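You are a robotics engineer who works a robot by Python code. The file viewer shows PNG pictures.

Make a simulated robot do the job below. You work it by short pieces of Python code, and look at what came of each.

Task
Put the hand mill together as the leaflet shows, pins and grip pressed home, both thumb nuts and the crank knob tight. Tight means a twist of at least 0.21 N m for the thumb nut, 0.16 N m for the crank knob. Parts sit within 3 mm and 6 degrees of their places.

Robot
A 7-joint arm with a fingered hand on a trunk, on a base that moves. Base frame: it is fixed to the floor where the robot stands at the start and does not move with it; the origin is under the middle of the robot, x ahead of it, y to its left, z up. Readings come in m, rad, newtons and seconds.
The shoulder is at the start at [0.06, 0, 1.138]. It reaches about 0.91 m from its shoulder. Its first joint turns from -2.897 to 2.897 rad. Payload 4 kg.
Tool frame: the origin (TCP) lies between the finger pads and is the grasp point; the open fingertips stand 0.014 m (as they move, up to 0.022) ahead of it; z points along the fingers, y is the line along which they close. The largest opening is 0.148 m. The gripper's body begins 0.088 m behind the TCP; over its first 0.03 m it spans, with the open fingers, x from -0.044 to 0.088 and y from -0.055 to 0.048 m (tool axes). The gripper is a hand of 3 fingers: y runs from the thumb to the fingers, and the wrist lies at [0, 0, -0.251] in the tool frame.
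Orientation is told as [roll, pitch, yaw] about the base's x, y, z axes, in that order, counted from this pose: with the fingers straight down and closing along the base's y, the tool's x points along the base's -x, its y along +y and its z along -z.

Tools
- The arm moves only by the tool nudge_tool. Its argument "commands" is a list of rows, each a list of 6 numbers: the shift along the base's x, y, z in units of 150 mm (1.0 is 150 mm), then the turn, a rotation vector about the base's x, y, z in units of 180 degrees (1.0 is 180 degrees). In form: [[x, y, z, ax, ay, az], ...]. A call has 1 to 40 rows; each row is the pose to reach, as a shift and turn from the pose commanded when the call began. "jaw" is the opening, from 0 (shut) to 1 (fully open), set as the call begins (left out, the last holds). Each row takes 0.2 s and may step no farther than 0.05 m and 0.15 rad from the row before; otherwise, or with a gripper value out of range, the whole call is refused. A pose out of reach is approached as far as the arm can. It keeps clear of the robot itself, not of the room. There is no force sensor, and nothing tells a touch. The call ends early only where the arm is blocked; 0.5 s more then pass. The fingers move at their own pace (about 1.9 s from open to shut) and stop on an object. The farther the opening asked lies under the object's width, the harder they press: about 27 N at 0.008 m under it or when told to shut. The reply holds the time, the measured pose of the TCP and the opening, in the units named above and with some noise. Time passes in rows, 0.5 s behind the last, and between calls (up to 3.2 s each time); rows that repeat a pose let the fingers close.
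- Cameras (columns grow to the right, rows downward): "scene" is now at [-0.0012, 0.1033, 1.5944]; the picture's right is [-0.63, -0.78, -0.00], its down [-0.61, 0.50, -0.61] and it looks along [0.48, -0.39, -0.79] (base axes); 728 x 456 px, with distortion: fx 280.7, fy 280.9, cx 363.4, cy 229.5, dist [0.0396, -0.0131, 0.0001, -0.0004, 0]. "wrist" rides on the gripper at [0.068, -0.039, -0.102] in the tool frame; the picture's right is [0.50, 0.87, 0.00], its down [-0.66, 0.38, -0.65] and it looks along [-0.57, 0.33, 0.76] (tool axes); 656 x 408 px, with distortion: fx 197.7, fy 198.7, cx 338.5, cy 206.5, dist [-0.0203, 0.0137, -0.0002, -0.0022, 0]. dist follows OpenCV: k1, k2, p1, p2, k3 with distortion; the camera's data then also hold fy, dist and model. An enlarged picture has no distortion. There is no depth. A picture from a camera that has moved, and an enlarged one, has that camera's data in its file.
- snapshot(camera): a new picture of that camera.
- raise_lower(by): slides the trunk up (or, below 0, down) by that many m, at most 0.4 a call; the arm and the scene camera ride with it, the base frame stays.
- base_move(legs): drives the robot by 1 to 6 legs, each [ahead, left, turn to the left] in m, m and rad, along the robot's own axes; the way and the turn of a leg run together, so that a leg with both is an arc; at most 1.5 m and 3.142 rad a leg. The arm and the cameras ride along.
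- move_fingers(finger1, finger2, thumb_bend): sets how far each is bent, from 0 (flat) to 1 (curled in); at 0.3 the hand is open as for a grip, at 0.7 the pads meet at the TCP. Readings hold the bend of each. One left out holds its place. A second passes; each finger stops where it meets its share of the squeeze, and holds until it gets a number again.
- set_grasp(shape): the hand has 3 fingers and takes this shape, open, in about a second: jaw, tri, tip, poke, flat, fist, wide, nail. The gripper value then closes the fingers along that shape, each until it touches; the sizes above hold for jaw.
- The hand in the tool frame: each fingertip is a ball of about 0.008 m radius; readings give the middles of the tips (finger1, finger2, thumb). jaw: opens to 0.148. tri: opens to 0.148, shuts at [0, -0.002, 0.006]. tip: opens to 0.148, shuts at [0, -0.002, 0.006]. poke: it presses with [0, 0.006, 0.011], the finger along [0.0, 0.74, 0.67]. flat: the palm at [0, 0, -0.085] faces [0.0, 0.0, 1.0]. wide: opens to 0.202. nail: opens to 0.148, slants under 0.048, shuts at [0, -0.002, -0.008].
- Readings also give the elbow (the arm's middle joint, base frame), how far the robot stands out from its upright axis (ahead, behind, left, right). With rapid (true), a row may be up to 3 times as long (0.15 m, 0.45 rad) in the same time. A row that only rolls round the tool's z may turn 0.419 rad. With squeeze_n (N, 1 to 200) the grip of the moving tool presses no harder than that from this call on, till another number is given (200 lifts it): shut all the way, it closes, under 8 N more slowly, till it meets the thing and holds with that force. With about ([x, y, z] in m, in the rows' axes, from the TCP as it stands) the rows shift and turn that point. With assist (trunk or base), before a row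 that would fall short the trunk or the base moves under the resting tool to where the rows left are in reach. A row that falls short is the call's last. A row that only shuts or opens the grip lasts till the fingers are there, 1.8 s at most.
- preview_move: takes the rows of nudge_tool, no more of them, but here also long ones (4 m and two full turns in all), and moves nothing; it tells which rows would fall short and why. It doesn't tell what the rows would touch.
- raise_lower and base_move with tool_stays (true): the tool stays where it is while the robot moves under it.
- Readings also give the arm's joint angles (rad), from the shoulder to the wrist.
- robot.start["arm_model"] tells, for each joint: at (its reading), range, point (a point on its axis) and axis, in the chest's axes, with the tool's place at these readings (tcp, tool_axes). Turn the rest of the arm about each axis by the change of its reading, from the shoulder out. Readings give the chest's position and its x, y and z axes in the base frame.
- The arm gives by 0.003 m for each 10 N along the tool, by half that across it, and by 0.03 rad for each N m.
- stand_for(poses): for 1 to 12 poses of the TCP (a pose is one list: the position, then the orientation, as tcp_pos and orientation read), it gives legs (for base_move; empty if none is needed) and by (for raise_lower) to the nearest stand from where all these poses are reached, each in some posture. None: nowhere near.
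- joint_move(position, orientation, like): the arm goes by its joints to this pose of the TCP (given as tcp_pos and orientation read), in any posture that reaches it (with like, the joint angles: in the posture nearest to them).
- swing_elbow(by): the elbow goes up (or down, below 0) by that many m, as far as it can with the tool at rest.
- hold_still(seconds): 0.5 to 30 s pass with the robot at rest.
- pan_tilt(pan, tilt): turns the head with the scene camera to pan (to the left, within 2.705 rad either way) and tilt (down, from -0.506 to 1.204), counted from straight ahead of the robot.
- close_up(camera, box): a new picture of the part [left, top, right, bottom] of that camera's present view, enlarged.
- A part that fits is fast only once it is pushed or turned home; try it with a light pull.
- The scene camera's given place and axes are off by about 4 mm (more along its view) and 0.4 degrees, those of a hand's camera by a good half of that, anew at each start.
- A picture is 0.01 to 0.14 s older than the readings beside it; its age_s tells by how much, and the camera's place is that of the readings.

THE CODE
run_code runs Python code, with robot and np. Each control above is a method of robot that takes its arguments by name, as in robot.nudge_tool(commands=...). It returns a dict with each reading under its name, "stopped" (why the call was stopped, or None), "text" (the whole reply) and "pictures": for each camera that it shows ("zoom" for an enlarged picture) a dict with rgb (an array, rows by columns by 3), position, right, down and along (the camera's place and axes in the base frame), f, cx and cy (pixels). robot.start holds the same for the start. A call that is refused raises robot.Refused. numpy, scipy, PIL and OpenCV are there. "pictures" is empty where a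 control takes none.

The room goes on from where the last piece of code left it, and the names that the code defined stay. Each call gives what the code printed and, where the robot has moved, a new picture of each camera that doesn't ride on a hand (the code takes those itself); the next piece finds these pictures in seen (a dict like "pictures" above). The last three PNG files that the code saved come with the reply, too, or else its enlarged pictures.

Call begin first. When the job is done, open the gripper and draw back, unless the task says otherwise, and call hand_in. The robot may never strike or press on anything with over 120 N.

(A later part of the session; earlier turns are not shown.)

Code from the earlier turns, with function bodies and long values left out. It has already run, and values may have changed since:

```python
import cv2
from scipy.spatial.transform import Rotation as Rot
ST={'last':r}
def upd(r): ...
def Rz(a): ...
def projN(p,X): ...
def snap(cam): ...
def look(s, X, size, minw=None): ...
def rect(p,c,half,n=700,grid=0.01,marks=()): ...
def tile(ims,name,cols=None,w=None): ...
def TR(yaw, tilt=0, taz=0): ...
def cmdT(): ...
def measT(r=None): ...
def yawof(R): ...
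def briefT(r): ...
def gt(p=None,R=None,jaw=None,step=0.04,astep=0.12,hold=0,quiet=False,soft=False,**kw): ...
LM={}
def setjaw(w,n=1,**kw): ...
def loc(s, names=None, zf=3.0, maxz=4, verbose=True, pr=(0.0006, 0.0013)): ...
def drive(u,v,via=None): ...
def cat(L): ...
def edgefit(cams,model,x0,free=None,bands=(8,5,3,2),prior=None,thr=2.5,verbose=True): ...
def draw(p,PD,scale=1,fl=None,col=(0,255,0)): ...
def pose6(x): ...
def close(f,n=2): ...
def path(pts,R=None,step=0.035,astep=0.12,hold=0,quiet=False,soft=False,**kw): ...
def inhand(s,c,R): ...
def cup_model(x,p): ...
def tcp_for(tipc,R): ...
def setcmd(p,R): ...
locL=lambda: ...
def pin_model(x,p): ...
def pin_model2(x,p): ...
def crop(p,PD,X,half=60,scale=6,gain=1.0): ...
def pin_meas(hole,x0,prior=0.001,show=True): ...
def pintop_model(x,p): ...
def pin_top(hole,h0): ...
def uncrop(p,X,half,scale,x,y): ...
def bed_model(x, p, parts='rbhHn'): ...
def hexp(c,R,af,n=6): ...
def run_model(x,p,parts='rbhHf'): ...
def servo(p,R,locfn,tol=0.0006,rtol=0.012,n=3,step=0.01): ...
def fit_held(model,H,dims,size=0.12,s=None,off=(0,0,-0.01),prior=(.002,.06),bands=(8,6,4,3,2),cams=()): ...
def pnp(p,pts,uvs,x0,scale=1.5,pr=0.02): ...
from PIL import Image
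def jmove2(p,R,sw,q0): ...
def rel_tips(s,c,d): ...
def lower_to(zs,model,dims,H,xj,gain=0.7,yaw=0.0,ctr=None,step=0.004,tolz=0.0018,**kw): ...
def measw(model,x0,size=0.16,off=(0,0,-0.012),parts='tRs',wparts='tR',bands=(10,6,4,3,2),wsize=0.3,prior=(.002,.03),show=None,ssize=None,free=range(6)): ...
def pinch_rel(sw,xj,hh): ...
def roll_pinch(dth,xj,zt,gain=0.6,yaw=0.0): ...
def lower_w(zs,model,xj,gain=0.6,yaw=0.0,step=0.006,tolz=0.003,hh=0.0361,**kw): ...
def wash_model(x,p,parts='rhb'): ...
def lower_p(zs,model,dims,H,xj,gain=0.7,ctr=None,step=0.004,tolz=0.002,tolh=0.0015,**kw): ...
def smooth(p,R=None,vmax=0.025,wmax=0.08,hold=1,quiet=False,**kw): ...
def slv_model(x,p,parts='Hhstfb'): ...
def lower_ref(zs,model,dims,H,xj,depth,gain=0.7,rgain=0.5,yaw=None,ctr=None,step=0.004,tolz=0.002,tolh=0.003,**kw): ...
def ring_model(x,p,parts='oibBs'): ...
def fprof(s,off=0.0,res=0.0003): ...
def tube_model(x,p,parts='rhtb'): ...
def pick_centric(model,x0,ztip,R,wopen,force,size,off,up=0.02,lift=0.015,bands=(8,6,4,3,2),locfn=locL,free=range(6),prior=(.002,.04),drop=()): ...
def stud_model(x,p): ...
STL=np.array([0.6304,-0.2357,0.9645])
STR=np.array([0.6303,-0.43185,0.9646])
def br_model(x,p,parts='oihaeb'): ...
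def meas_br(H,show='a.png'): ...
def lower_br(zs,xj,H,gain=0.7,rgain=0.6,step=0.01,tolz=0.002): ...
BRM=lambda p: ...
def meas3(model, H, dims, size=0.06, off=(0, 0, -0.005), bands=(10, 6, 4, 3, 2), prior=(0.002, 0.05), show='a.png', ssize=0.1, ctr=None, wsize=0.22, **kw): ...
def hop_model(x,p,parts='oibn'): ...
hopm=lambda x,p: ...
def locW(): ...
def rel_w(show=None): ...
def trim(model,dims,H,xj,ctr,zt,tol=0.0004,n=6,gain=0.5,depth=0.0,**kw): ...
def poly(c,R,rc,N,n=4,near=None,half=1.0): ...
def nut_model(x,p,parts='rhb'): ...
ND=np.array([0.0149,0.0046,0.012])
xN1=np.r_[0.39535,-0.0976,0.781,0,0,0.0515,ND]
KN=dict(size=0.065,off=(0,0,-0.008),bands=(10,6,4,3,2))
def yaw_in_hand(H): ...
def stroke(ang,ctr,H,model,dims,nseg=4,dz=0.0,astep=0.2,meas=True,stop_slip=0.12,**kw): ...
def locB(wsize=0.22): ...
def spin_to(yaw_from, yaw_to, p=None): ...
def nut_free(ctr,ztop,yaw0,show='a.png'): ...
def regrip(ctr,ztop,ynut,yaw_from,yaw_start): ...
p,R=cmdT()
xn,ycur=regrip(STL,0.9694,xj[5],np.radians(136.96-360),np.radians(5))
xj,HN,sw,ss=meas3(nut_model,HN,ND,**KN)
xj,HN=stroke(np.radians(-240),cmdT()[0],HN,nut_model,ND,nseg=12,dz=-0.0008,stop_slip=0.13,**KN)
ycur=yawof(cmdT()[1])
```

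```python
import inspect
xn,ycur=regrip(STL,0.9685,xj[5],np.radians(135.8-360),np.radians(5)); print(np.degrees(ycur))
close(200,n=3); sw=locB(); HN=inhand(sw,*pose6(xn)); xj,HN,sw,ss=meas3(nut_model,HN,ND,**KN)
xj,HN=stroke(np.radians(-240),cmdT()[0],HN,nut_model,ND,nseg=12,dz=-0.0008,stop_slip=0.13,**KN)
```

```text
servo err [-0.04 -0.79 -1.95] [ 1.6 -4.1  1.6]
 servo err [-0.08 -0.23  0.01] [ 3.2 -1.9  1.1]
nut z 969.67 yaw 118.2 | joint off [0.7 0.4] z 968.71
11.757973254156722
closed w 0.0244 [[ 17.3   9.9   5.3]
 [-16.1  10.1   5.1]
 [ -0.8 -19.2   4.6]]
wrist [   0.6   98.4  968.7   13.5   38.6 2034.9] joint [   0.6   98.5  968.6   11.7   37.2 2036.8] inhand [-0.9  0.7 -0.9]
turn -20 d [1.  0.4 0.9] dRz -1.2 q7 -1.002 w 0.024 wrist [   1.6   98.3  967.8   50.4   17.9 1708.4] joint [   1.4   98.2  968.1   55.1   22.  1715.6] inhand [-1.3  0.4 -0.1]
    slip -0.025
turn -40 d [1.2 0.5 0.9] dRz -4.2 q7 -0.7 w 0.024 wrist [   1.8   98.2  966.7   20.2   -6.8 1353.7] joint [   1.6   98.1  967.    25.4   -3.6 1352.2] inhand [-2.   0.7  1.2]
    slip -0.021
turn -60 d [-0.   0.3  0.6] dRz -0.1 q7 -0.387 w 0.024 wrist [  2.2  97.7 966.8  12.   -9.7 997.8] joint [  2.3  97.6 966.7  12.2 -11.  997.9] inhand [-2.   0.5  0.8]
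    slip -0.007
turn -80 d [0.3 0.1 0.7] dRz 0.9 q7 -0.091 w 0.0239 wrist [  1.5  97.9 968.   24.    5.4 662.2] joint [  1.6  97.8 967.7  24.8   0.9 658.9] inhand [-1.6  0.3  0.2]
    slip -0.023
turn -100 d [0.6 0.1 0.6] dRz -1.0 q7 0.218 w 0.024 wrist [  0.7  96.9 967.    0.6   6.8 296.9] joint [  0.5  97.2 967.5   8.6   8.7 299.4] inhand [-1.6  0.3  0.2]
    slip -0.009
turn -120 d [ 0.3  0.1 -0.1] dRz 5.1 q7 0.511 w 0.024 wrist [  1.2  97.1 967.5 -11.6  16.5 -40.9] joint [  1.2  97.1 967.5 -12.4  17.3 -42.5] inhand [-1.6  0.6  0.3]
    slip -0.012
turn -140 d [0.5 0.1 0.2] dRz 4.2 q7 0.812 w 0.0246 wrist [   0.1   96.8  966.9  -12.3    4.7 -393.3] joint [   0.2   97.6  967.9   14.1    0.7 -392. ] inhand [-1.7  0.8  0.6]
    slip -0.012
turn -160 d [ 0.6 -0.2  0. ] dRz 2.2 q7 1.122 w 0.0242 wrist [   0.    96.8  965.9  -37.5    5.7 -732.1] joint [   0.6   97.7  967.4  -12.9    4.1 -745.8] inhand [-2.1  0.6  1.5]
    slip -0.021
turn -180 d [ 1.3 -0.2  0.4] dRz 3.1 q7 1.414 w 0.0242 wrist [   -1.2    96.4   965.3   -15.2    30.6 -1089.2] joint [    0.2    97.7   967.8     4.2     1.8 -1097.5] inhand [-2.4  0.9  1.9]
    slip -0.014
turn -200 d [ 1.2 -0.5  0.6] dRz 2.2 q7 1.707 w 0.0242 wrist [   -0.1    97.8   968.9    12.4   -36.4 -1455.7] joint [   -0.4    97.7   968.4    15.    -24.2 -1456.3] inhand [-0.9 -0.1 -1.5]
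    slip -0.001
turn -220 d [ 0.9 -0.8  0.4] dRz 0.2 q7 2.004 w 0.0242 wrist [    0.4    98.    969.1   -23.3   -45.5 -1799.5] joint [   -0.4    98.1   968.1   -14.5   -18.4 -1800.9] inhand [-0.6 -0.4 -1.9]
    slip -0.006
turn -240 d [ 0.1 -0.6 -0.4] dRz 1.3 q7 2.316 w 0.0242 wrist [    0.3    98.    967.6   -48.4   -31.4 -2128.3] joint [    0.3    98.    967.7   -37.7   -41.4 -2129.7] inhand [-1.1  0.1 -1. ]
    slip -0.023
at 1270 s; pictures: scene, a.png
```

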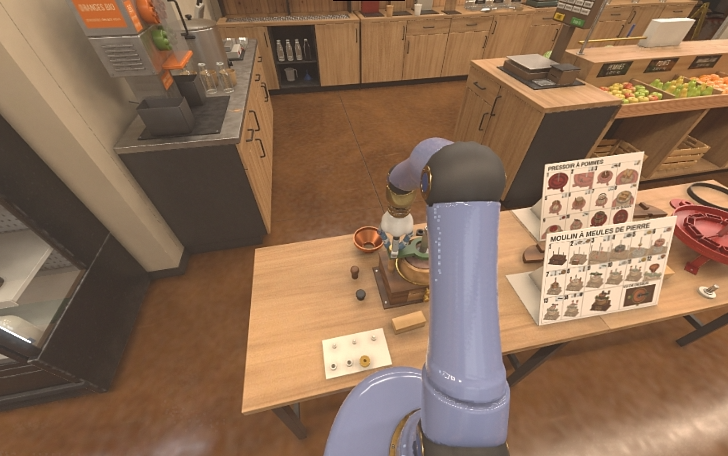

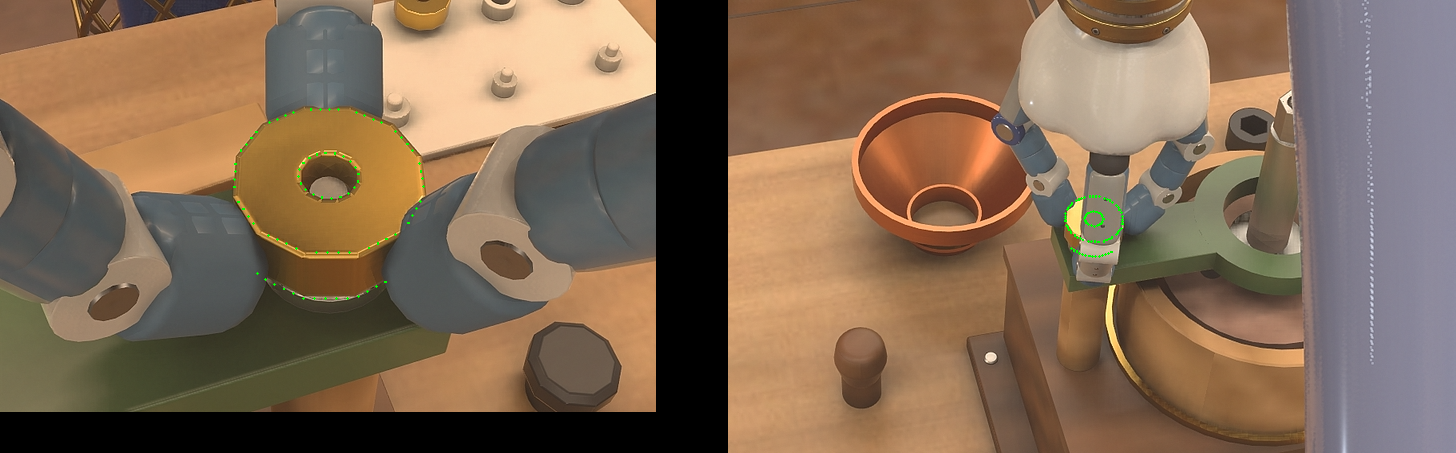

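```python
def nutstroke(ctr,xj,ztop,ystart,ang,nseg,dz=-0.0008,stop=0.13):
    R=cmdT()[1]; 
    xn,ycur=regrip(ctr,ztop,xj[5],ST['yawnow'],ystart); print('start yaw',np.degrees(ycur))
    close(200,n=3); sw=locB(); H=inhand(sw,*pose6(xn)); xj,H,sw,ss=meas3(nut_model,H,ND,**KN)
    y0=np.arctan2(cmdT()[1][1,1],cmdT()[1][0,1])
    xj,H=stroke(ang,cmdT()[0],H,nut_model,ND,nseg=nseg,dz=dz,stop_slip=stop,**KN)
    y1=np.arctan2(cmdT()[1][1,1],cmdT()[1][0,1])
    ST['yawnow']=ycur-((y0-y1)%(2*np.pi)); print('yaw now',np.degrees(ST['yawnow']))
    return xj,H
ST['yawnow']=np.radians(11.758-240)
xj,HN=nutstroke(STL,xj,0.9675,np.radians(0),np.radians(-240),12)
```

```text
servo err [-0.53 -0.14 -0.51] [ 4.6 -0.1 -2.8]
 servo err [ 0.53 -0.36  0.16] [ 3.6 -0.2 -4.3]
 servo err [ 0.54 -0.33  0.17] [ 3.5 -0.5 -4.3]
nut z 968.98 yaw -124.2 | joint off [0.6 0.4] z 967.94
start yaw 12.979014973419101
closed w 0.0245 [[ 16.6  10.9   4.7]
 [-16.5   7.6   4.9]
 [ -0.4 -18.2   5. ]]
wrist [    0.7    98.6   967.5    11.1    31.7 -2198.7] joint [    0.4    98.4   967.9     6.8    36.2 -2192.1] inhand [-0.   1.6 -1. ]
turn -20 d [-0.4 -1.4 -0.7] dRz 9.4 q7 -1.028 w 0.0245 wrist [    1.4    98.3   967.     54.5    14.3 -2516.8] joint [    1.3    98.3   967.1    54.5    16.  -2513.8] inhand [-0.3  1.4 -0.5]
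    slip -0.017
turn -40 d [-0.1 -1.1 -0.6] dRz 1.5 q7 -0.723 w 0.0245 wrist [    1.7    98.1   965.8    20.7    -6.9 -2880.9] joint [    1.3    98.    966.4    22.4     3.3 -2883.5] inhand [-0.8  1.9  0.7]
    slip -0.013
turn -60 d [-0.2 -1.  -0.7] dRz 6.6 q7 -0.41 w 0.0245 wrist [   2.1   97.7  965.8   10.2   -8.4 3064.9] joint [   2.1   97.7  965.7   12.1  -10.4 3066. ] inhand [-0.6  1.8  0.4]
    slip -0.016
turn -80 d [-0.5 -2.2  0.4] dRz 0.6 q7 -0.11 w 0.0244 wrist [   1.9   97.4  966.3   20.5    3.  2716.4] joint [   2.    97.3  966.1   22.3   -1.  2719.9] inhand [-0.3  1.6 -0.1]
    slip -0.021
turn -100 d [-0.9 -2.   0.4] dRz 3.7 q7 0.202 w 0.0244 wrist [   1.7   97.2  966.6    7.1   16.7 2362.8] joint [   1.7   97.1  966.3    2.7    3.  2366.9] inhand [-0.1  1.6 -0.3]
    slip -0.015
turn -120 d [-1.7  0.1 -0.7] dRz 4.8 q7 0.496 w 0.0244 wrist [   1.1   97.   966.1  -11.2   10.4 2018.8] joint [   1.1   97.   966.2  -10.1   11.2 2019.5] inhand [ 0.   1.8 -0.1]
    slip -0.017
turn -140 d [-1.7  0.6 -0.7] dRz 5.8 q7 0.791 w 0.0244 wrist [   1.1   97.1  966.4   -3.4    5.  1671.3] joint [   1.1   97.1  966.4   -1.8    7.9 1665.2] inhand [ 0.2  1.8 -0.1]
    slip -0.018
turn -160 d [-1.6 -0.7 -0.2] dRz 4.9 q7 1.105 w 0.0244 wrist [  -0.6   96.5  964.8  -39.2    5.8 1330.8] joint [   0.2   97.9  967.1   -0.8   10.  1326. ] inhand [-0.5  1.9  1.3]
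    slip -0.03
turn -180 d [-1.7  1.4 -1.1] dRz 4.8 q7 1.398 w 0.0244 wrist [  -1.2   96.7  964.8  -23.8   16.8 1056.7] joint [   0.1   97.7  967.1   19.4    0.1 1047.9] inhand [-0.5  2.3  1. ]
    slip -0.108
turn -200 d [-0.7  2.   1.4] dRz 1.9 q7 1.696 w 0.0243 wrist [  0.1  97.7 967.8  15.8   3.9 856.6] joint [ -0.2  97.6 967.5  14.6  -1.  874.6] inhand [-0.   1.6 -2. ]
    slip -0.259
yaw now -187.0209850265809
at 1289 s; pictures: scene, a.png
```

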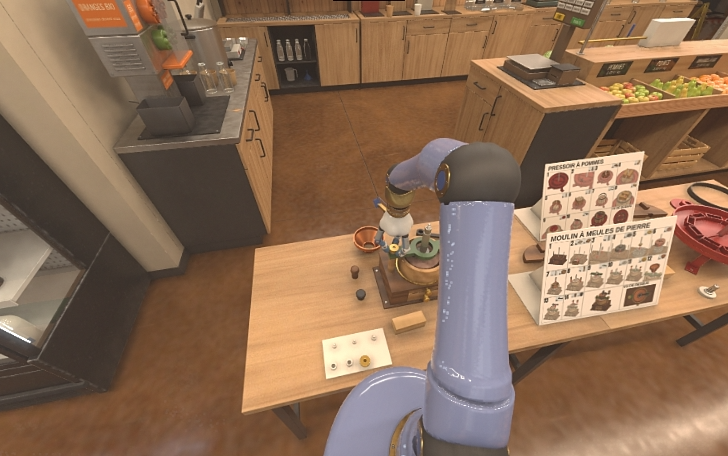

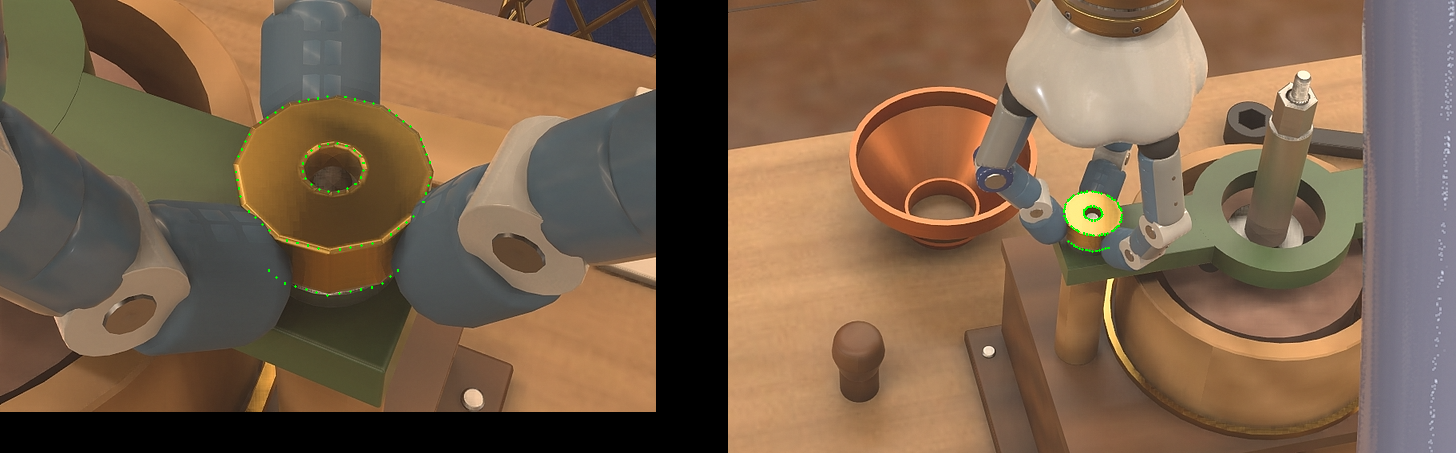

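```python
def avgdev(n=12):
    D=[];Q=[];P=[]
    for k in range(n):
        r=upd(robot.nudge_tool(commands=[[0,0,0,0,0,0]]))
        pm,Rm=measT(); D.append(Rot.from_matrix(Rm@cmdT()[1].T).as_rotvec()); Q.append(r['joint angles'][6]); P.append(pm-cmdT()[0])
    D=np.array(D)*1000
    print('avg dR',D.mean(0).round(1),'sd',D.std(0).round(1),'q7',np.mean(Q).round(4),'dp',(np.mean(P,0)*1000).round(1),'tips',(np.array(r['fingertips'])*1000).round(1).tolist())
    return D.mean(0)
print(ST['last']['text'])
avgdev(8)
for k in range(3):
    xj,HN=stroke(np.radians(-10),cmdT()[0],HN,nut_model,ND,nseg=1,dz=0,stop_slip=1,**KN); avgdev(6)
ST['yawnow']-=np.radians(30)
```

```text
t: 1288.8
tcp_pos: [0.5407, -0.3996, 0.9684]
orientation: [0.003, -0.005, 2.74]
grip_width: 0.0243
shape: jaw
bend: [0.65, 0.64, 0.64]
fingertips: [[0.0182, 0.0067, 0.0048], [-0.0149, 0.0127, 0.0048], [-0.0004, -0.0182, 0.005]]
joint angles: [0.298, 0.642, 0.232, 1.658, -0.183, 0.869, 1.696]
elbow: [0.2833, -0.3212, 1.3986]
joints allow a turn about the tool's z of: [2.269, -5.411]
trunk travel left (down, up): [-0.588, 0.002]
robot x, y, heading: [0.0304, -0.1811, -0.289]
stands out: [0.65, 0.307, 0.324, 0.317]
chest position: [0.0324, -0.184, 1.1526]
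chest axes: [[0.9595, -0.2816, -0.0005], [0.2816, 0.9595, -0.0002], [0.0005, 0.0001, 1.0]]
head pan, tilt: [-0.199, 0.801]
avg dR [-2.4  5.3  1.9] sd [0. 0. 0.] q7 1.696 dp [0.7 1.3 0.2] tips [[14.9, 9.2, 3.8], [-18.0, 10.1, 6.2], [-0.4, -18.2, 5.0]]
turn -10 d [0.9 1.1 0.1] dRz 5.4 q7 1.84 w 0.0239 wrist [  0.6  97.9 968.   -0.4  23.3 590.3] joint [  0.1  97.7 967.2 -12.5  25.9 579.8] inhand [-1.3  1.7 -1.8]
    slip 0.096
avg dR [-1.1  3.3  4.4] sd [0.1 0.4 0. ] q7 1.841 dp [0.8 1.1 0.1] tips [[14.4, 9.7, 5.0], [-18.0, 10.1, 6.2], [-0.3, -18.0, 5.6]]
turn -10 d [ 2.1  1.3 -0.4] dRz 4.9 q7 2.007 w 0.0239 wrist [  0.1  97.9 968.3   0.9 -36.  382.6] joint [ -0.4  97.7 967.5  18.9 -18.4 412.4] inhand [-1.6  1.8 -2.1]
    slip 0.037
avg dR [0.3 1.3 4.9] sd [0.8 0.9 0. ] q7 2.007 dp [ 2.1  1.3 -0.5] tips [[14.4, 9.7, 5.0], [-17.2, 9.6, 4.5], [-0.6, -18.3, 5.4]]
turn -10 d [ 2.1  0.9 -0.3] dRz 3.4 q7 2.154 w 0.0242 wrist [  0.5  98.  968.4 -25.2 -49.6 246.9] joint [ -0.4  97.9 967.4 -25.  -34.  247.3] inhand [-1.3  1.4 -2.2]
    slip -0.043
avg dR [-0.  -0.8  3.4] sd [0.4 0.8 0. ] q7 2.154 dp [ 2.   0.8 -0.2] tips [[15.3, 8.8, 5.5], [-17.2, 9.6, 4.5], [-0.6, -18.3, 5.4]]
at 1301 s; pictures: scene, a.png
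```

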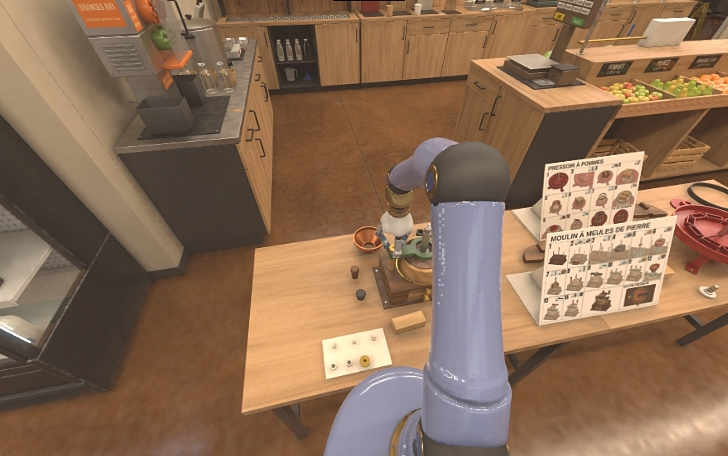

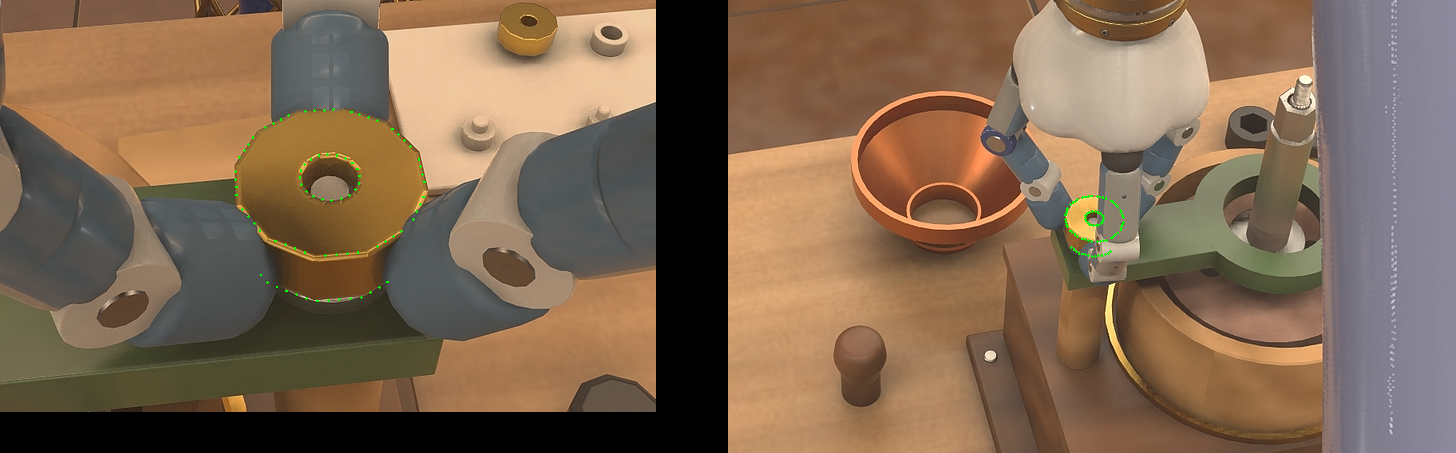

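```python
def edgescore(z,P,D):
    im=cv2.GaussianBlur(z['rgb'].astype(np.float32),(0,0),0.8)
    uv=projN(z,P); t=projN(z,P+D*1e-4)-uv; t/=np.linalg.norm(t,axis=1,keepdims=True)+1e-12; n=np.stack([-t[:,1],t[:,0]],-1)
    f=lambda q: cv2.remap(im,q[None,:,0].astype(np.float32),q[None,:,1].astype(np.float32),cv2.INTER_LINEAR)[0]
    g=np.linalg.norm(f(uv+n*0.8)-f(uv-n*0.8),axis=1); return np.sqrt(g).mean()
def polyyaw(z,x0,N=12,model=None,nst=6):
    model=model or nut_model; out=[]
    for k in range(nst):
        x=np.array(x0); x[5]+=((k+nst//2)%nst-nst//2)*2*np.pi/N/nst
        x=edgefit([z],model,x,free=[0,1,2,5],bands=(6,4,3,2),prior=[.002,.002,.002,1,1,.1]+[1]*(len(x0)-6),verbose=False)
        c,R=pose6(x); P,D=cat(poly(c,R,x[6],N,n=10)); out.append((edgescore(z,P,D),x))
    out.sort(key=lambda a:-a[0]); return out
sw=locB(); zw=look(sw,[STL[0],STL[1],0.962],0.05)
x0=np.r_[STL[0],STL[1],0.9675,0,0,0.25,ND]
o=polyyaw(zw,x0)
for s_,x in o: print(round(s_,2),(x[:6]*1000).round(1),np.degrees(x[5]%(np.pi/6)).round(1))
tile([draw(zw,nut_model(o[0][1],zw)),rect(zw,o[0][1][:3],0.02,n=500,grid=0)],'a.png')
```

```text
6.75 [ 631.2 -236.   968.7    0.     0.   242.8] 13.9
6.75 [ 631.2 -236.   968.6    0.     0.   241.2] 13.8
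5.9 [ 630.1 -236.   967.5    0.     0.   225.7] 12.9
5.66 [ 630.3 -235.9  967.9    0.     0.   176.8] 10.1
5.17 [ 630.9 -236.   968.3    0.     0.   -80. ] 25.4
5.02 [ 631.1 -235.9  968.8    0.     0.   359. ] 20.6
at 1301 s; pictures: a.png
```

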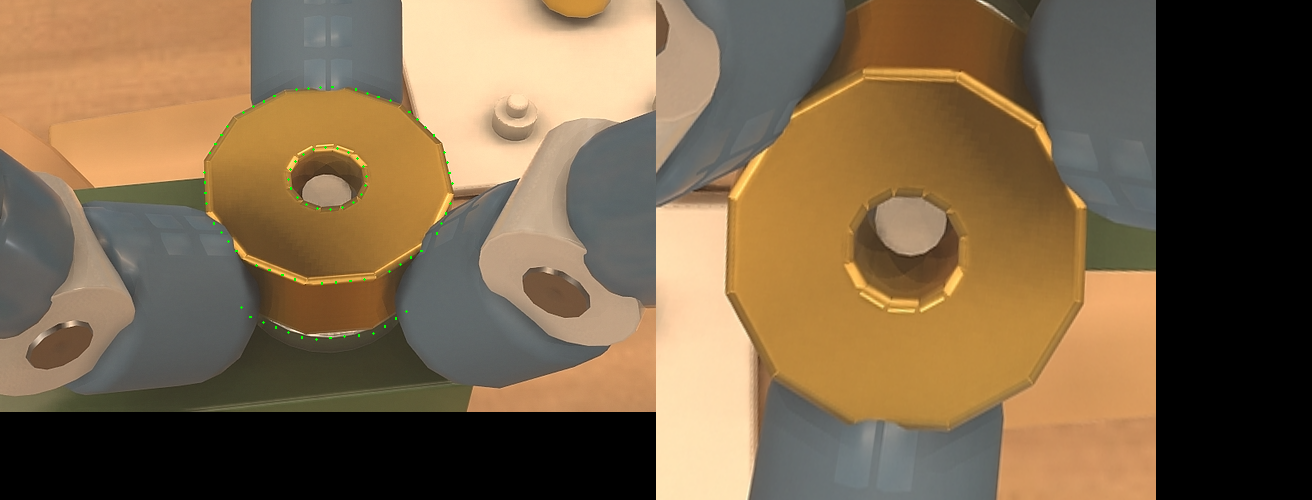

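```python
def toolyaw(R=None):
    R=cmdT()[1] if R is None else R
    return np.arctan2(-R[0,1],R[1,1])
def nutpose(ctr,zt,y0,model=None,dims=None,N=12,locfn=None,size=0.05):
    model=model or nut_model; dims=ND if dims is None else dims
    sw=(locfn or locB)(); zw=look(sw,[ctr[0],ctr[1],zt-0.005],size)
    o=polyyaw(zw,np.r_[ctr[0],ctr[1],zt,0,0,y0,dims],N=N,model=model)
    x=o[0][1]; return x,sw,zw,o[0][0]
def stroke2(ctr,zt,ang,nseg,ynut,dz=0.0,stop=0.15,c0=None,N=12,ims=None,**kw):
    # ynut: unwrapped yaw of the part; returns the new one
    p0,R0_=cmdT(); c0=p0*[1,1,0] if c0 is None else np.r_[c0[:2],0]; w=2*np.pi/N; y00=ynut; x=None
    for k in range(1,nseg+1):
        a0,a1=ang*(k-1)/nseg,ang*k/nseg; n=int(np.ceil(abs(a1-a0)/0.145))
        pts=[(c0+Rz(a)@(p0-c0)+[0,0,dz*a/ang],Rz(a)@R0_) for a in np.linspace(a0,a1,n+1)[1:]]
        r=path(pts,astep=0.149,hold=1,quiet=True); ST['yawnow']+=a1-a0
        pm,Rm=measT(); dev=Rot.from_matrix(Rm@cmdT()[1].T).as_rotvec()
        mid=ynut+(a1-a0)*0.6
        x,sw,zw,sc=nutpose(ctr,zt,mid,N=N,**kw); yn=mid+((x[5]-mid+w/2)%w-w/2)
        sl=(yn-y00)-a1
        print(f"hand {np.degrees(a1):.0f} part {np.degrees(yn-y00):.1f} (step {np.degrees(yn-ynut):.1f}) lag {np.degrees(sl):.1f} | dRz {dev[2]*1000:.1f} d {((pm-cmdT()[0])*1000).round(1)} q7 {r['joint angles'][6]} w {r['grip_width']} z {x[2]*1000:.1f} sc {sc:.1f}")
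        ynut=yn
        if ims is not None: ims.append(draw(zw,(kw.get('model') or nut_model)(x,zw)))
        if sl>stop: break
    tile([draw(zw,(kw.get('model') or nut_model)(x,zw))],'a.png')
    return ynut,x
print(np.degrees(ST['yawnow']),np.degrees(toolyaw()))
xn,ycur=regrip(STL,0.9675,0.242,ST['yawnow'],np.radians(0)); ST['yawnow']=ycur
close(200,n=3); x,sw,zw,sc=nutpose(STL,0.9675,0.242); print(x[:6]*1000, inhand(sw,*pose6(x))[0]*1000, (measT()[0]-cmdT()[0])*1000)
yN,x=stroke2(STL,0.9672,np.radians(-240),16,x[5],dz=-0.0005,stop=0.35)
```

```text
-217.0209850265809 142.9790149734191
 servo err [-0.21  0.44 -0.05] [-1.3 -2.8 -1.5]
nut z 968.5 yaw 15.3 | joint off [0.3 0. ] z 968.01
closed w 0.0251 [[ 15.7   8.8   4.5]
 [-15.9   9.9   6. ]
 [  0.3 -20.2   5.2]]
[ 632.1921 -234.995   965.4028    0.        0.      239.6128] [-2.0827  0.1449  1.4108] [0.6727 0.6557 0.348 ]
hand -15 part -3.8 (step -3.8) lag 11.2 | dRz 3.5 d [1.4 0.1 0.6] q7 -0.874 w 0.0252 z 965.3 sc 6.4
hand -30 part -19.5 (step -15.7) lag 10.5 | dRz 7.3 d [ 1.5 -0.   0.6] q7 -0.653 w 0.0252 z 965.7 sc 6.4
hand -45 part -35.4 (step -15.8) lag 9.6 | dRz 8.1 d [ 1.3 -0.   0.6] q7 -0.428 w 0.0252 z 965.5 sc 6.9
hand -60 part -50.9 (step -15.6) lag 9.1 | dRz 6.9 d [ 1.7 -0.2  0.8] q7 -0.188 w 0.0247 z 965.5 sc 6.9
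hand -75 part -64.5 (step -13.5) lag 10.5 | dRz 7.7 d [ 0.9 -0.4  0.2] q7 0.035 w 0.0256 z 965.7 sc 6.7
hand -90 part -77.6 (step -13.1) lag 12.4 | dRz 10.5 d [ 0.8 -1.   0.3] q7 0.251 w 0.0256 z 965.8 sc 6.4
hand -105 part -90.6 (step -13.0) lag 14.4 | dRz 13.3 d [ 2.3 -1.4  0.3] q7 0.473 w 0.0256 z 966.0 sc 6.3
hand -120 part -103.8 (step -13.2) lag 16.2 | dRz 12.1 d [ 2.  -1.7  0.5] q7 0.716 w 0.0257 z 965.5 sc 5.3
hand -135 part -111.1 (step -7.3) lag 23.9 | dRz 16.9 d [ 1.5 -3.5  0.3] q7 0.929 w 0.0257 z 965.4 sc 4.8
at 1317 s; pictures: scene, a.png
```

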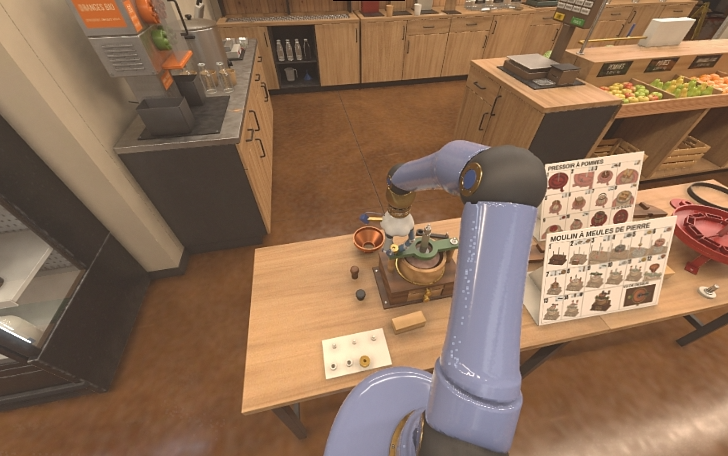

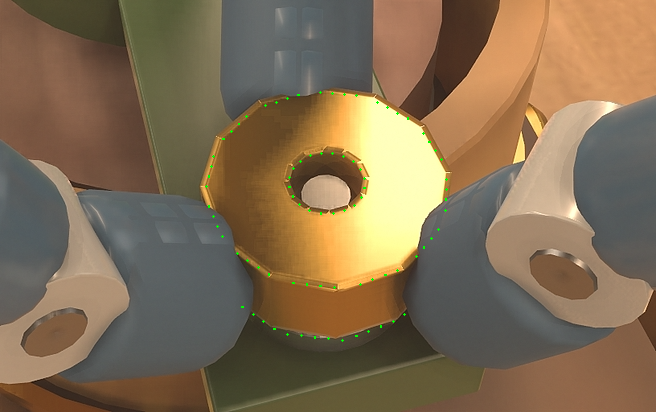

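```python
a=avgdev(3)
setjaw(0.046,n=4)
b=avgdev(3)
print('spring back',(a-b).round(1),'torque',(a-b)[2]/30)
x,sw,zw,sc=nutpose(STL,0.9665,yN); print(x[:6]*1000,yN*1000,sc)
ss=snap('scene'); zs=look(ss,[STL[0],STL[1],0.96],0.09)
tile([draw(zw,nut_model(x,zw)),Image.fromarray(zs['rgb'])],'a.png')
```

```text
avg dR [-2.2 -3.5 16.9] sd [0. 0. 0.] q7 0.929 dp [ 1.5 -3.4  0.4] tips [[15.9, 9.1, 4.7], [-14.6, 11.1, 5.2], [-0.3, -20.7, 5.4]]
avg dR [-1.5 -2.8  2.9] sd [0. 0. 0.] q7 0.942 dp [0.2 0.2 0.7] tips [[26.6, 15.2, 6.3], [-26.5, 16.2, 5.7], [-0.3, -31.3, 6.4]]
spring back [-0.7 -0.7 14. ] torque 0.4666492826114817
[  630.3726  -236.7809   965.7193     0.         0.     -1709.9857] -1699.2126775838187 5.666521
at 1323 s; pictures: scene, a.png
```

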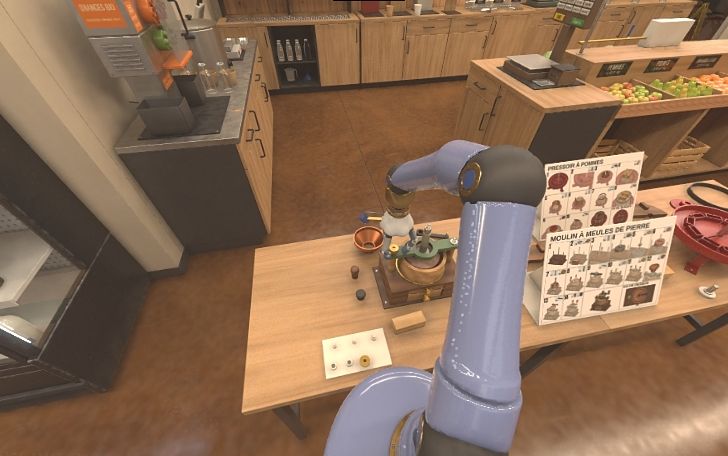

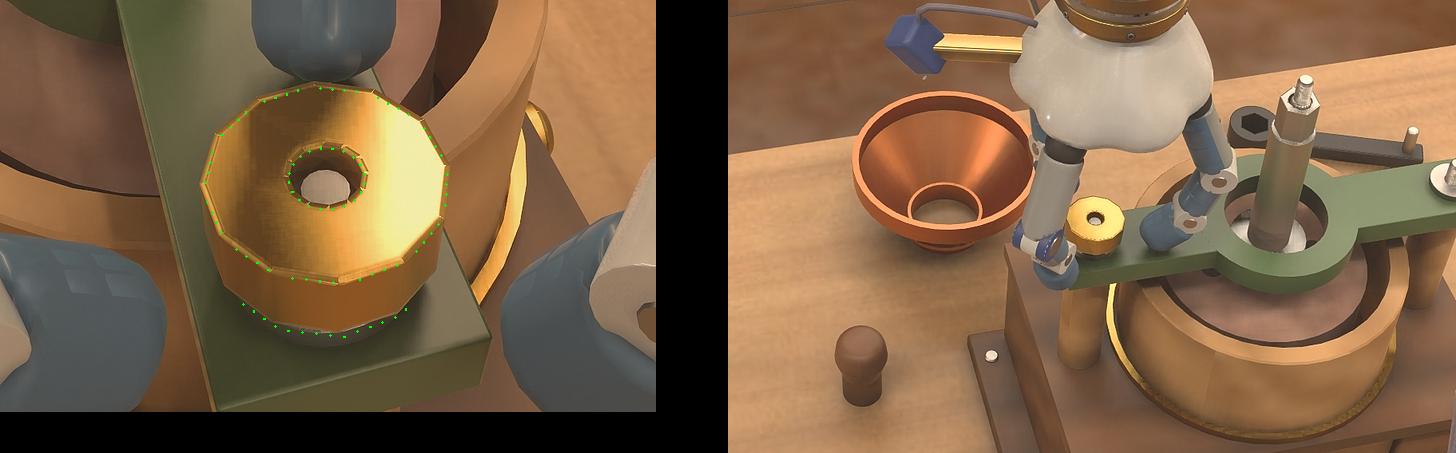

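```python
print(np.degrees(ST['yawnow']))
pc,Rc=cmdT(); gt(pc+[0,0,0.035],Rc,step=0.01,hold=1)
gt([STL[0],STL[1]+0.06,1.0],TR(np.radians(-120)),step=0.02,hold=1)
Rt=TR(np.radians(-120),np.radians(45),np.radians(-90)); print(Rt[:,2])
p=np.array([STL[0],STL[1]+0.06,0.96])
print('cam',p+Rt@np.array([0.068,-0.039,-0.102]),'wrist',p+Rt@np.array([0,0,-0.251]))
```

```text
-136.1344213578341
t=1323.7 pT=[ 629.683 -234.8434 1002.4  ] d=[-0.508  0.4191 0.2293] dR=[-0.0821 -4.2418 0.8894] yaw=-136.1 w=0.0457 q=[0.478, 0.611, 0.48, 1.648, -0.328, 0.96, 0.916]
t=1324.9 pT=[ 630.3055 -173.1529 999.  ] d=[-0.0945 2.5471 -1.  ] dR=[-1.1195 -3.9682 7.2931] yaw=-119.6 w=0.0457 q=[0.396, 0.621, 0.538, 1.667, -0.375, 0.956, 0.792]
[ 0.     -0.7071 -0.7071]
cam [ 0.6306 -0.0481  0.9767] wrist [0.6304 0.0018 1.1375]
at 1325 s; pictures: scene
```

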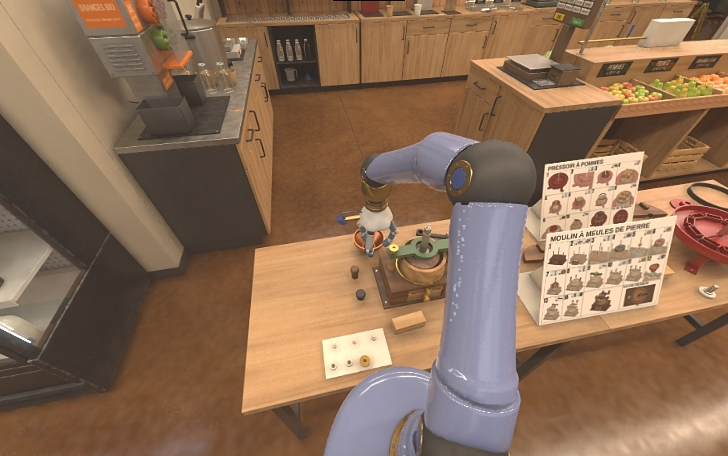

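```python
smooth([0.60,-0.15,0.99],Rt,vmax=0.03,wmax=0.12)
smooth([0.60,-0.15,0.945],Rt,vmax=0.02)
sw=locB(); z1=look(sw,[STL[0],STL[1],0.955],0.06); print(sw['position'])
xv=np.r_[STL[0],STL[1],0.9657,0,0,yN,ND]
tile([Image.fromarray(sw['rgb']).rotate(180),draw(z1,nut_model(xv,z1),scale=2)],'a.png')
```

```text
t=1327.5 pT=[ 600.0806 -149.9213 991.1  ] d=[0.0806 0.0787 1.1  ] dR=[-5.5517 4.1769 -0.3677] yaw=-119.9 w=0.0457 q=[-0.23, 0.749, 0.25, 1.656, -0.895, 1.337, 1.457]
t=1328.7 pT=[ 598.6208 -148.4691 944.2  ] d=[-1.3792 1.5309 -0.8  ] dR=[-5.5517 4.1769 -0.3677] yaw=-119.9 w=0.0457 q=[-0.234, 0.843, 0.246, 1.655, -0.937, 1.283, 1.531]
[ 0.6027 -0.023   0.9611]
at 1329 s; pictures: scene
```

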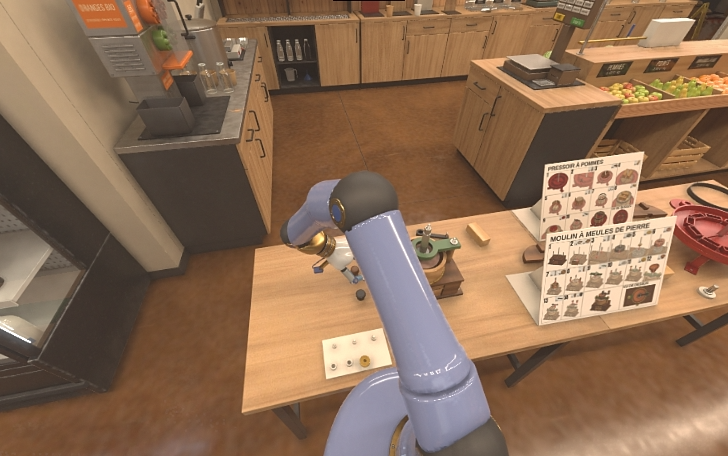

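```python
tile([Image.fromarray(sw['rgb']).rotate(180),Image.fromarray(z1['rgb']).rotate(180)],'b.png')
```

```text
at 1329 s; pictures: b.png
```

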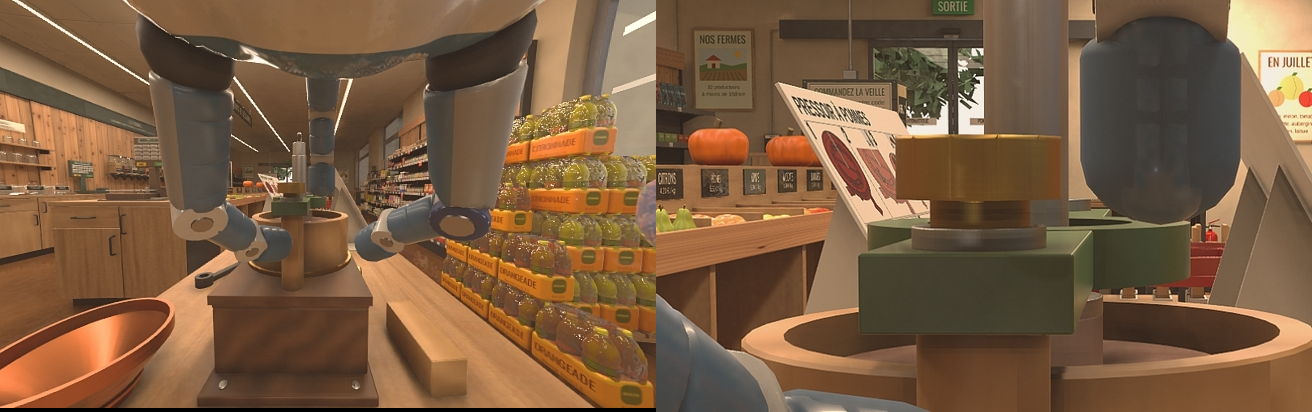

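```python
smooth([0.58,-0.13,1.0],Rt,vmax=0.02)
smooth([0.56,-0.13,1.0],TR(np.radians(-120)),vmax=0.03,wmax=0.12)
spin_to(np.radians(-120),0.0)
print(list(LM.keys())); print(xN1)
drive(-0.02,-0.22); print(briefT(ST['last']))
```

```text
t=1330.1 pT=[ 580.303 -129.712 1001.3 ] d=[0.303 0.288 1.3 ] dR=[-4.5011 2.3026 -0.7537] yaw=-120.0 w=0.0457 q=[-0.26, 0.707, 0.274, 1.702, -0.869, 1.361, 1.492]
t=1332.6 pT=[ 560.3734 -130.2583 1000.  ] d=[ 0.3734 -0.2583 0.  ] dR=[-6.8253 -1.8482 5.3076] yaw=-119.7 w=0.0457 q=[0.36, 0.45, 0.56, 1.944, -0.326, 0.834, 0.89]
['nut1', 'scr1', 'scr2', 'scr3', 'scr4']
[ 0.3953 -0.0976  0.781   0.      0.      0.0515  0.0149  0.0046  0.012 ]
robot [-0.018  -0.2192  1.1528] head -0.002482102639535022 None t=1336.4 pT=[ 459.2516 -179.1059 1000.7  ] d=[0. 0. 0.] dR=[0. 0. 0.] yaw=0.2 w=0.0457 q=[0.707, 0.627, 1.04, 1.95, -0.67, 0.956, -0.909]
t=1336.4 pT=[ 459.2516 -179.1059 1000.7  ] d=[0. 0. 0.] dR=[0. 0. 0.] yaw=0.2 w=0.0457 q=[0.707, 0.627, 1.04, 1.95, -0.67, 0.956, -0.909]
at 1336 s; pictures: scene
```

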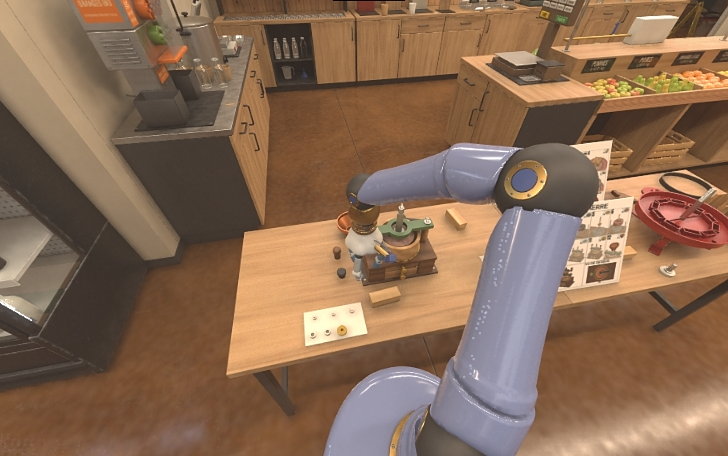

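```python
yw=xN1[5]+np.pi/12-np.pi/6
Rn=TR(yw); print(np.degrees(yw))
smooth([xN1[0],xN1[1],0.90],Rn,vmax=0.04)
smooth([xN1[0],xN1[1],0.83],Rn,vmax=0.03)
sw=loc(snap('wrist')); zw=look(sw,xN1[:3]-[0,0,0.005],0.07)
x=edgefit([zw],nut_model,xN1,free=[0,1,5],bands=(10,6,4,3,2),prior=[.002]*3+[.1]*3+[1]*3)
tile([Image.fromarray(sw['rgb']).rotate(180),draw(zw,nut_model(x,zw))],'b.png')
```

```text
-12.04926735507626
t=1338.0 pT=[397.8443 -97.2198 900.5  ] d=[2.4943 0.3802 0.5  ] dR=[-2.3764 -1.5339 -3.8026] yaw=-12.3 w=0.0457 q=[0.314, 0.684, 0.77, 2.157, -0.843, 0.634, -0.293]
t=1339.2 pT=[396.5159 -98.748 829.7  ] d=[ 1.1659 -1.148 -0.3  ] dR=[-0.4212 -1.9551 -3.8006] yaw=-12.3 w=0.0457 q=[0.178, 0.833, 0.586, 2.136, -1.045, 0.494, -0.129]
loc ['nut1'] dx [-0.34  0.32 -0.12  0.21  0.28  0.14] maxres 0.1
fit [395.32 -97.79 781.     0.     0.    49.02  14.9    4.6   12.  ] inl [0.65]
at 1339 s; pictures: scene, b.png
```

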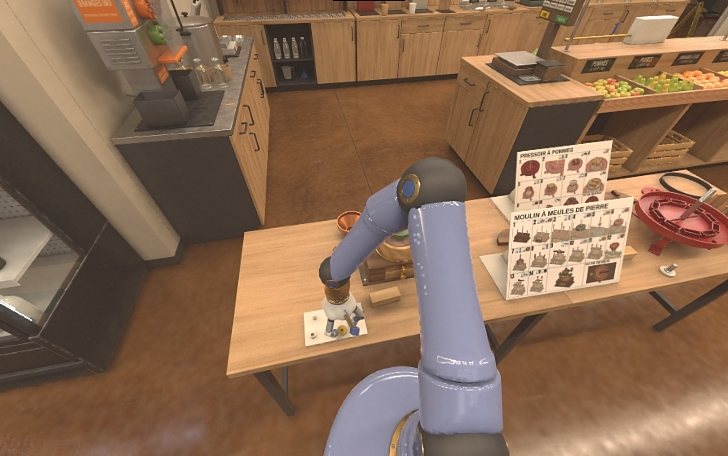

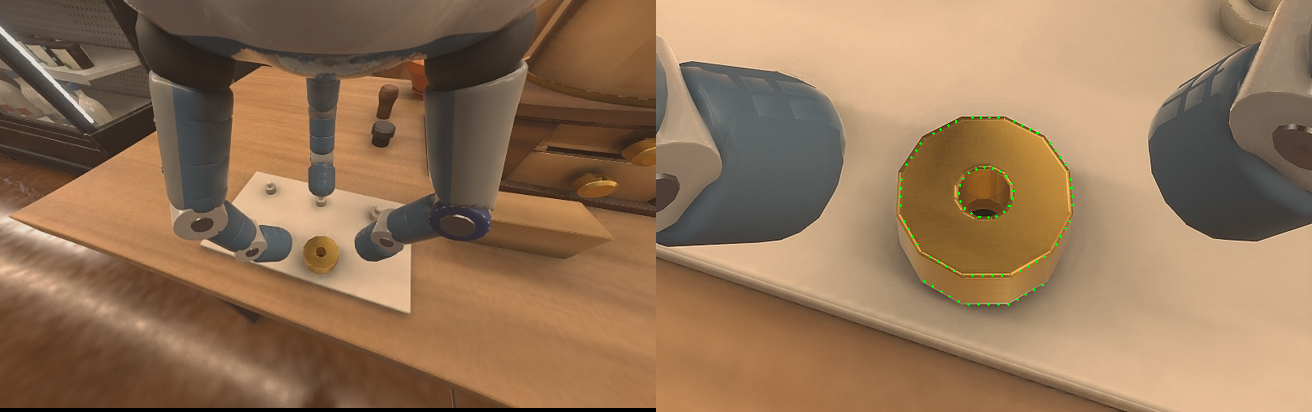

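```python
xj,HN=pick_centric(nut_model,xN1,0.7752,Rn,0.046,15,0.065,(0,0,-0.004),up=0.02,lift=0.015,drop=['nut1'],bands=(10,6,4,3,2))
print(xj[:6]*1000, Rot.from_matrix(HN[1]@np.diag([1,1,1])).as_euler('xyz'))
```

```text
servo err [ 1.   -1.05 -0.45] [-0.7 -2.3 -4.6]
 servo err [-0.87 -0.22  0.75] [ 0.3 -2.3 -3.7]
 servo err [ 0.82  1.42 -1.  ] [-1.6  0.2 -2.2]
 servo err [-1.42 -0.38  1.81] [-1.2 -2.4 -2.6]
 servo err [-0.13  0.03 -0.81] [-0.7 -2.7 -2.7]
closed w 0.0236 [[ 17.8  11.4   5.6]
 [-17.3   9.5   4.7]
 [ -0.5 -17.7   5.8]]
fit [398.41 -95.58 779.3    5.63 -13.19  35.38  14.9    4.6   12.  ] inl [0.76]
fit [397.71 -94.61 794.47   8.64 -23.72  31.18  14.9    4.6   12.  ] inl [0.56]
inhand [-1.1526  2.9696  0.0353]
[397.7066 -94.6062 794.4683   8.6399 -23.7183  31.1827] [-3.1314  0.0206  2.896 ]
at 1346 s; pictures: scene, b.png
```

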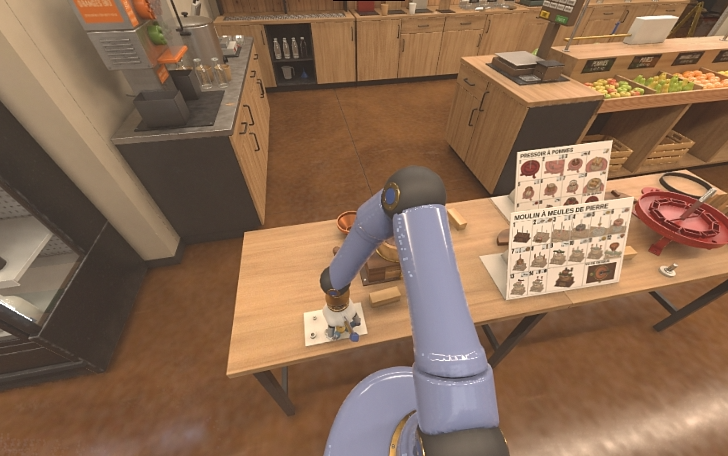

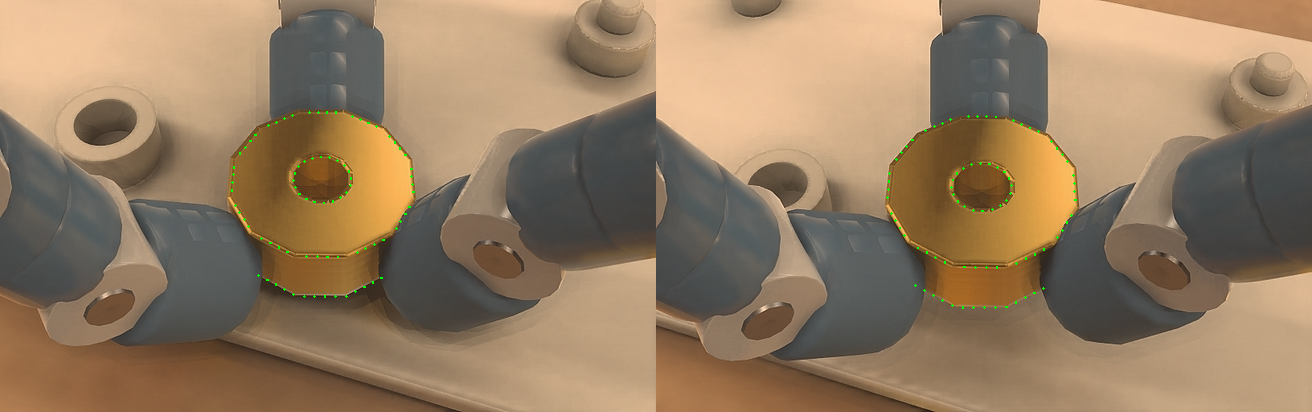

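```python
smooth([0.40,-0.11,0.90],Rn,vmax=0.03)
smooth([0.43,-0.25,1.04],Rn,vmax=0.035)
drive(0.07,-0.32)
smooth([0.54,-0.43,1.03],TR(np.radians(40)),vmax=0.03,wmax=0.12)
smooth([STR[0]-0.02,STR[1],1.02],TR(np.radians(85)),vmax=0.03,wmax=0.12)
xj,HN,sw,ss=meas3(nut_model,HN,ND,**KN)
```

```text
t=1347.6 pT=[ 400.3081 -109.727  901.9  ] d=[0.3081 0.273 1.9  ] dR=[-2.7941 -3.4919 -1.8046] yaw=-12.2 w=0.0241 q=[0.361, 0.681, 0.784, 2.162, -0.85, 0.637, -0.323]
t=1349.9 pT=[ 431.1686 -250.5929 1042.  ] d=[ 1.1686 -0.5929 2.  ] dR=[-0.4193 -1.9556 -1.8006] yaw=-12.2 w=0.0246 q=[0.99, 0.464, 1.117, 2.012, -0.51, 0.974, -0.976]
robot [ 0.0704 -0.3239  1.1527] head -0.002578113010800187 None t=1351.6 pT=[ 519.763 -354.9217 1040.9  ] d=[0. 0. 0.] dR=[0. 0. 0.] yaw=-12.3 w=0.0245 q=[0.99, 0.464, 1.117, 2.014, -0.51, 0.974, -0.974]
t=1354.2 pT=[ 541.3178 -429.9884 1030.3  ] d=[1.3178 0.0116 0.3  ] dR=[ 2.2984 1.9281 -0.2317] yaw=40.0 w=0.0244 q=[1.162, 0.703, 1.241, 1.901, -0.75, 1.11, -1.89]
t=1357.1 pT=[ 611.6244 -431.9759 1018.5  ] d=[ 1.3244 -0.1259 -1.5  ] dR=[ 3.9845 -0.3519 -1.6299] yaw=84.9 w=0.0232 q=[0.995, 0.956, 1.269, 1.625, -0.942, 1.292, -2.613]
wrist [ -22.1  -96.1 1016.6   69.1   28.1 1683.8] joint [ -22.2  -95.9 1016.3   71.1   35.9 1684.3] inhand [-2.3  3.   2.3]
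at 1357 s; pictures: scene, a.png
```

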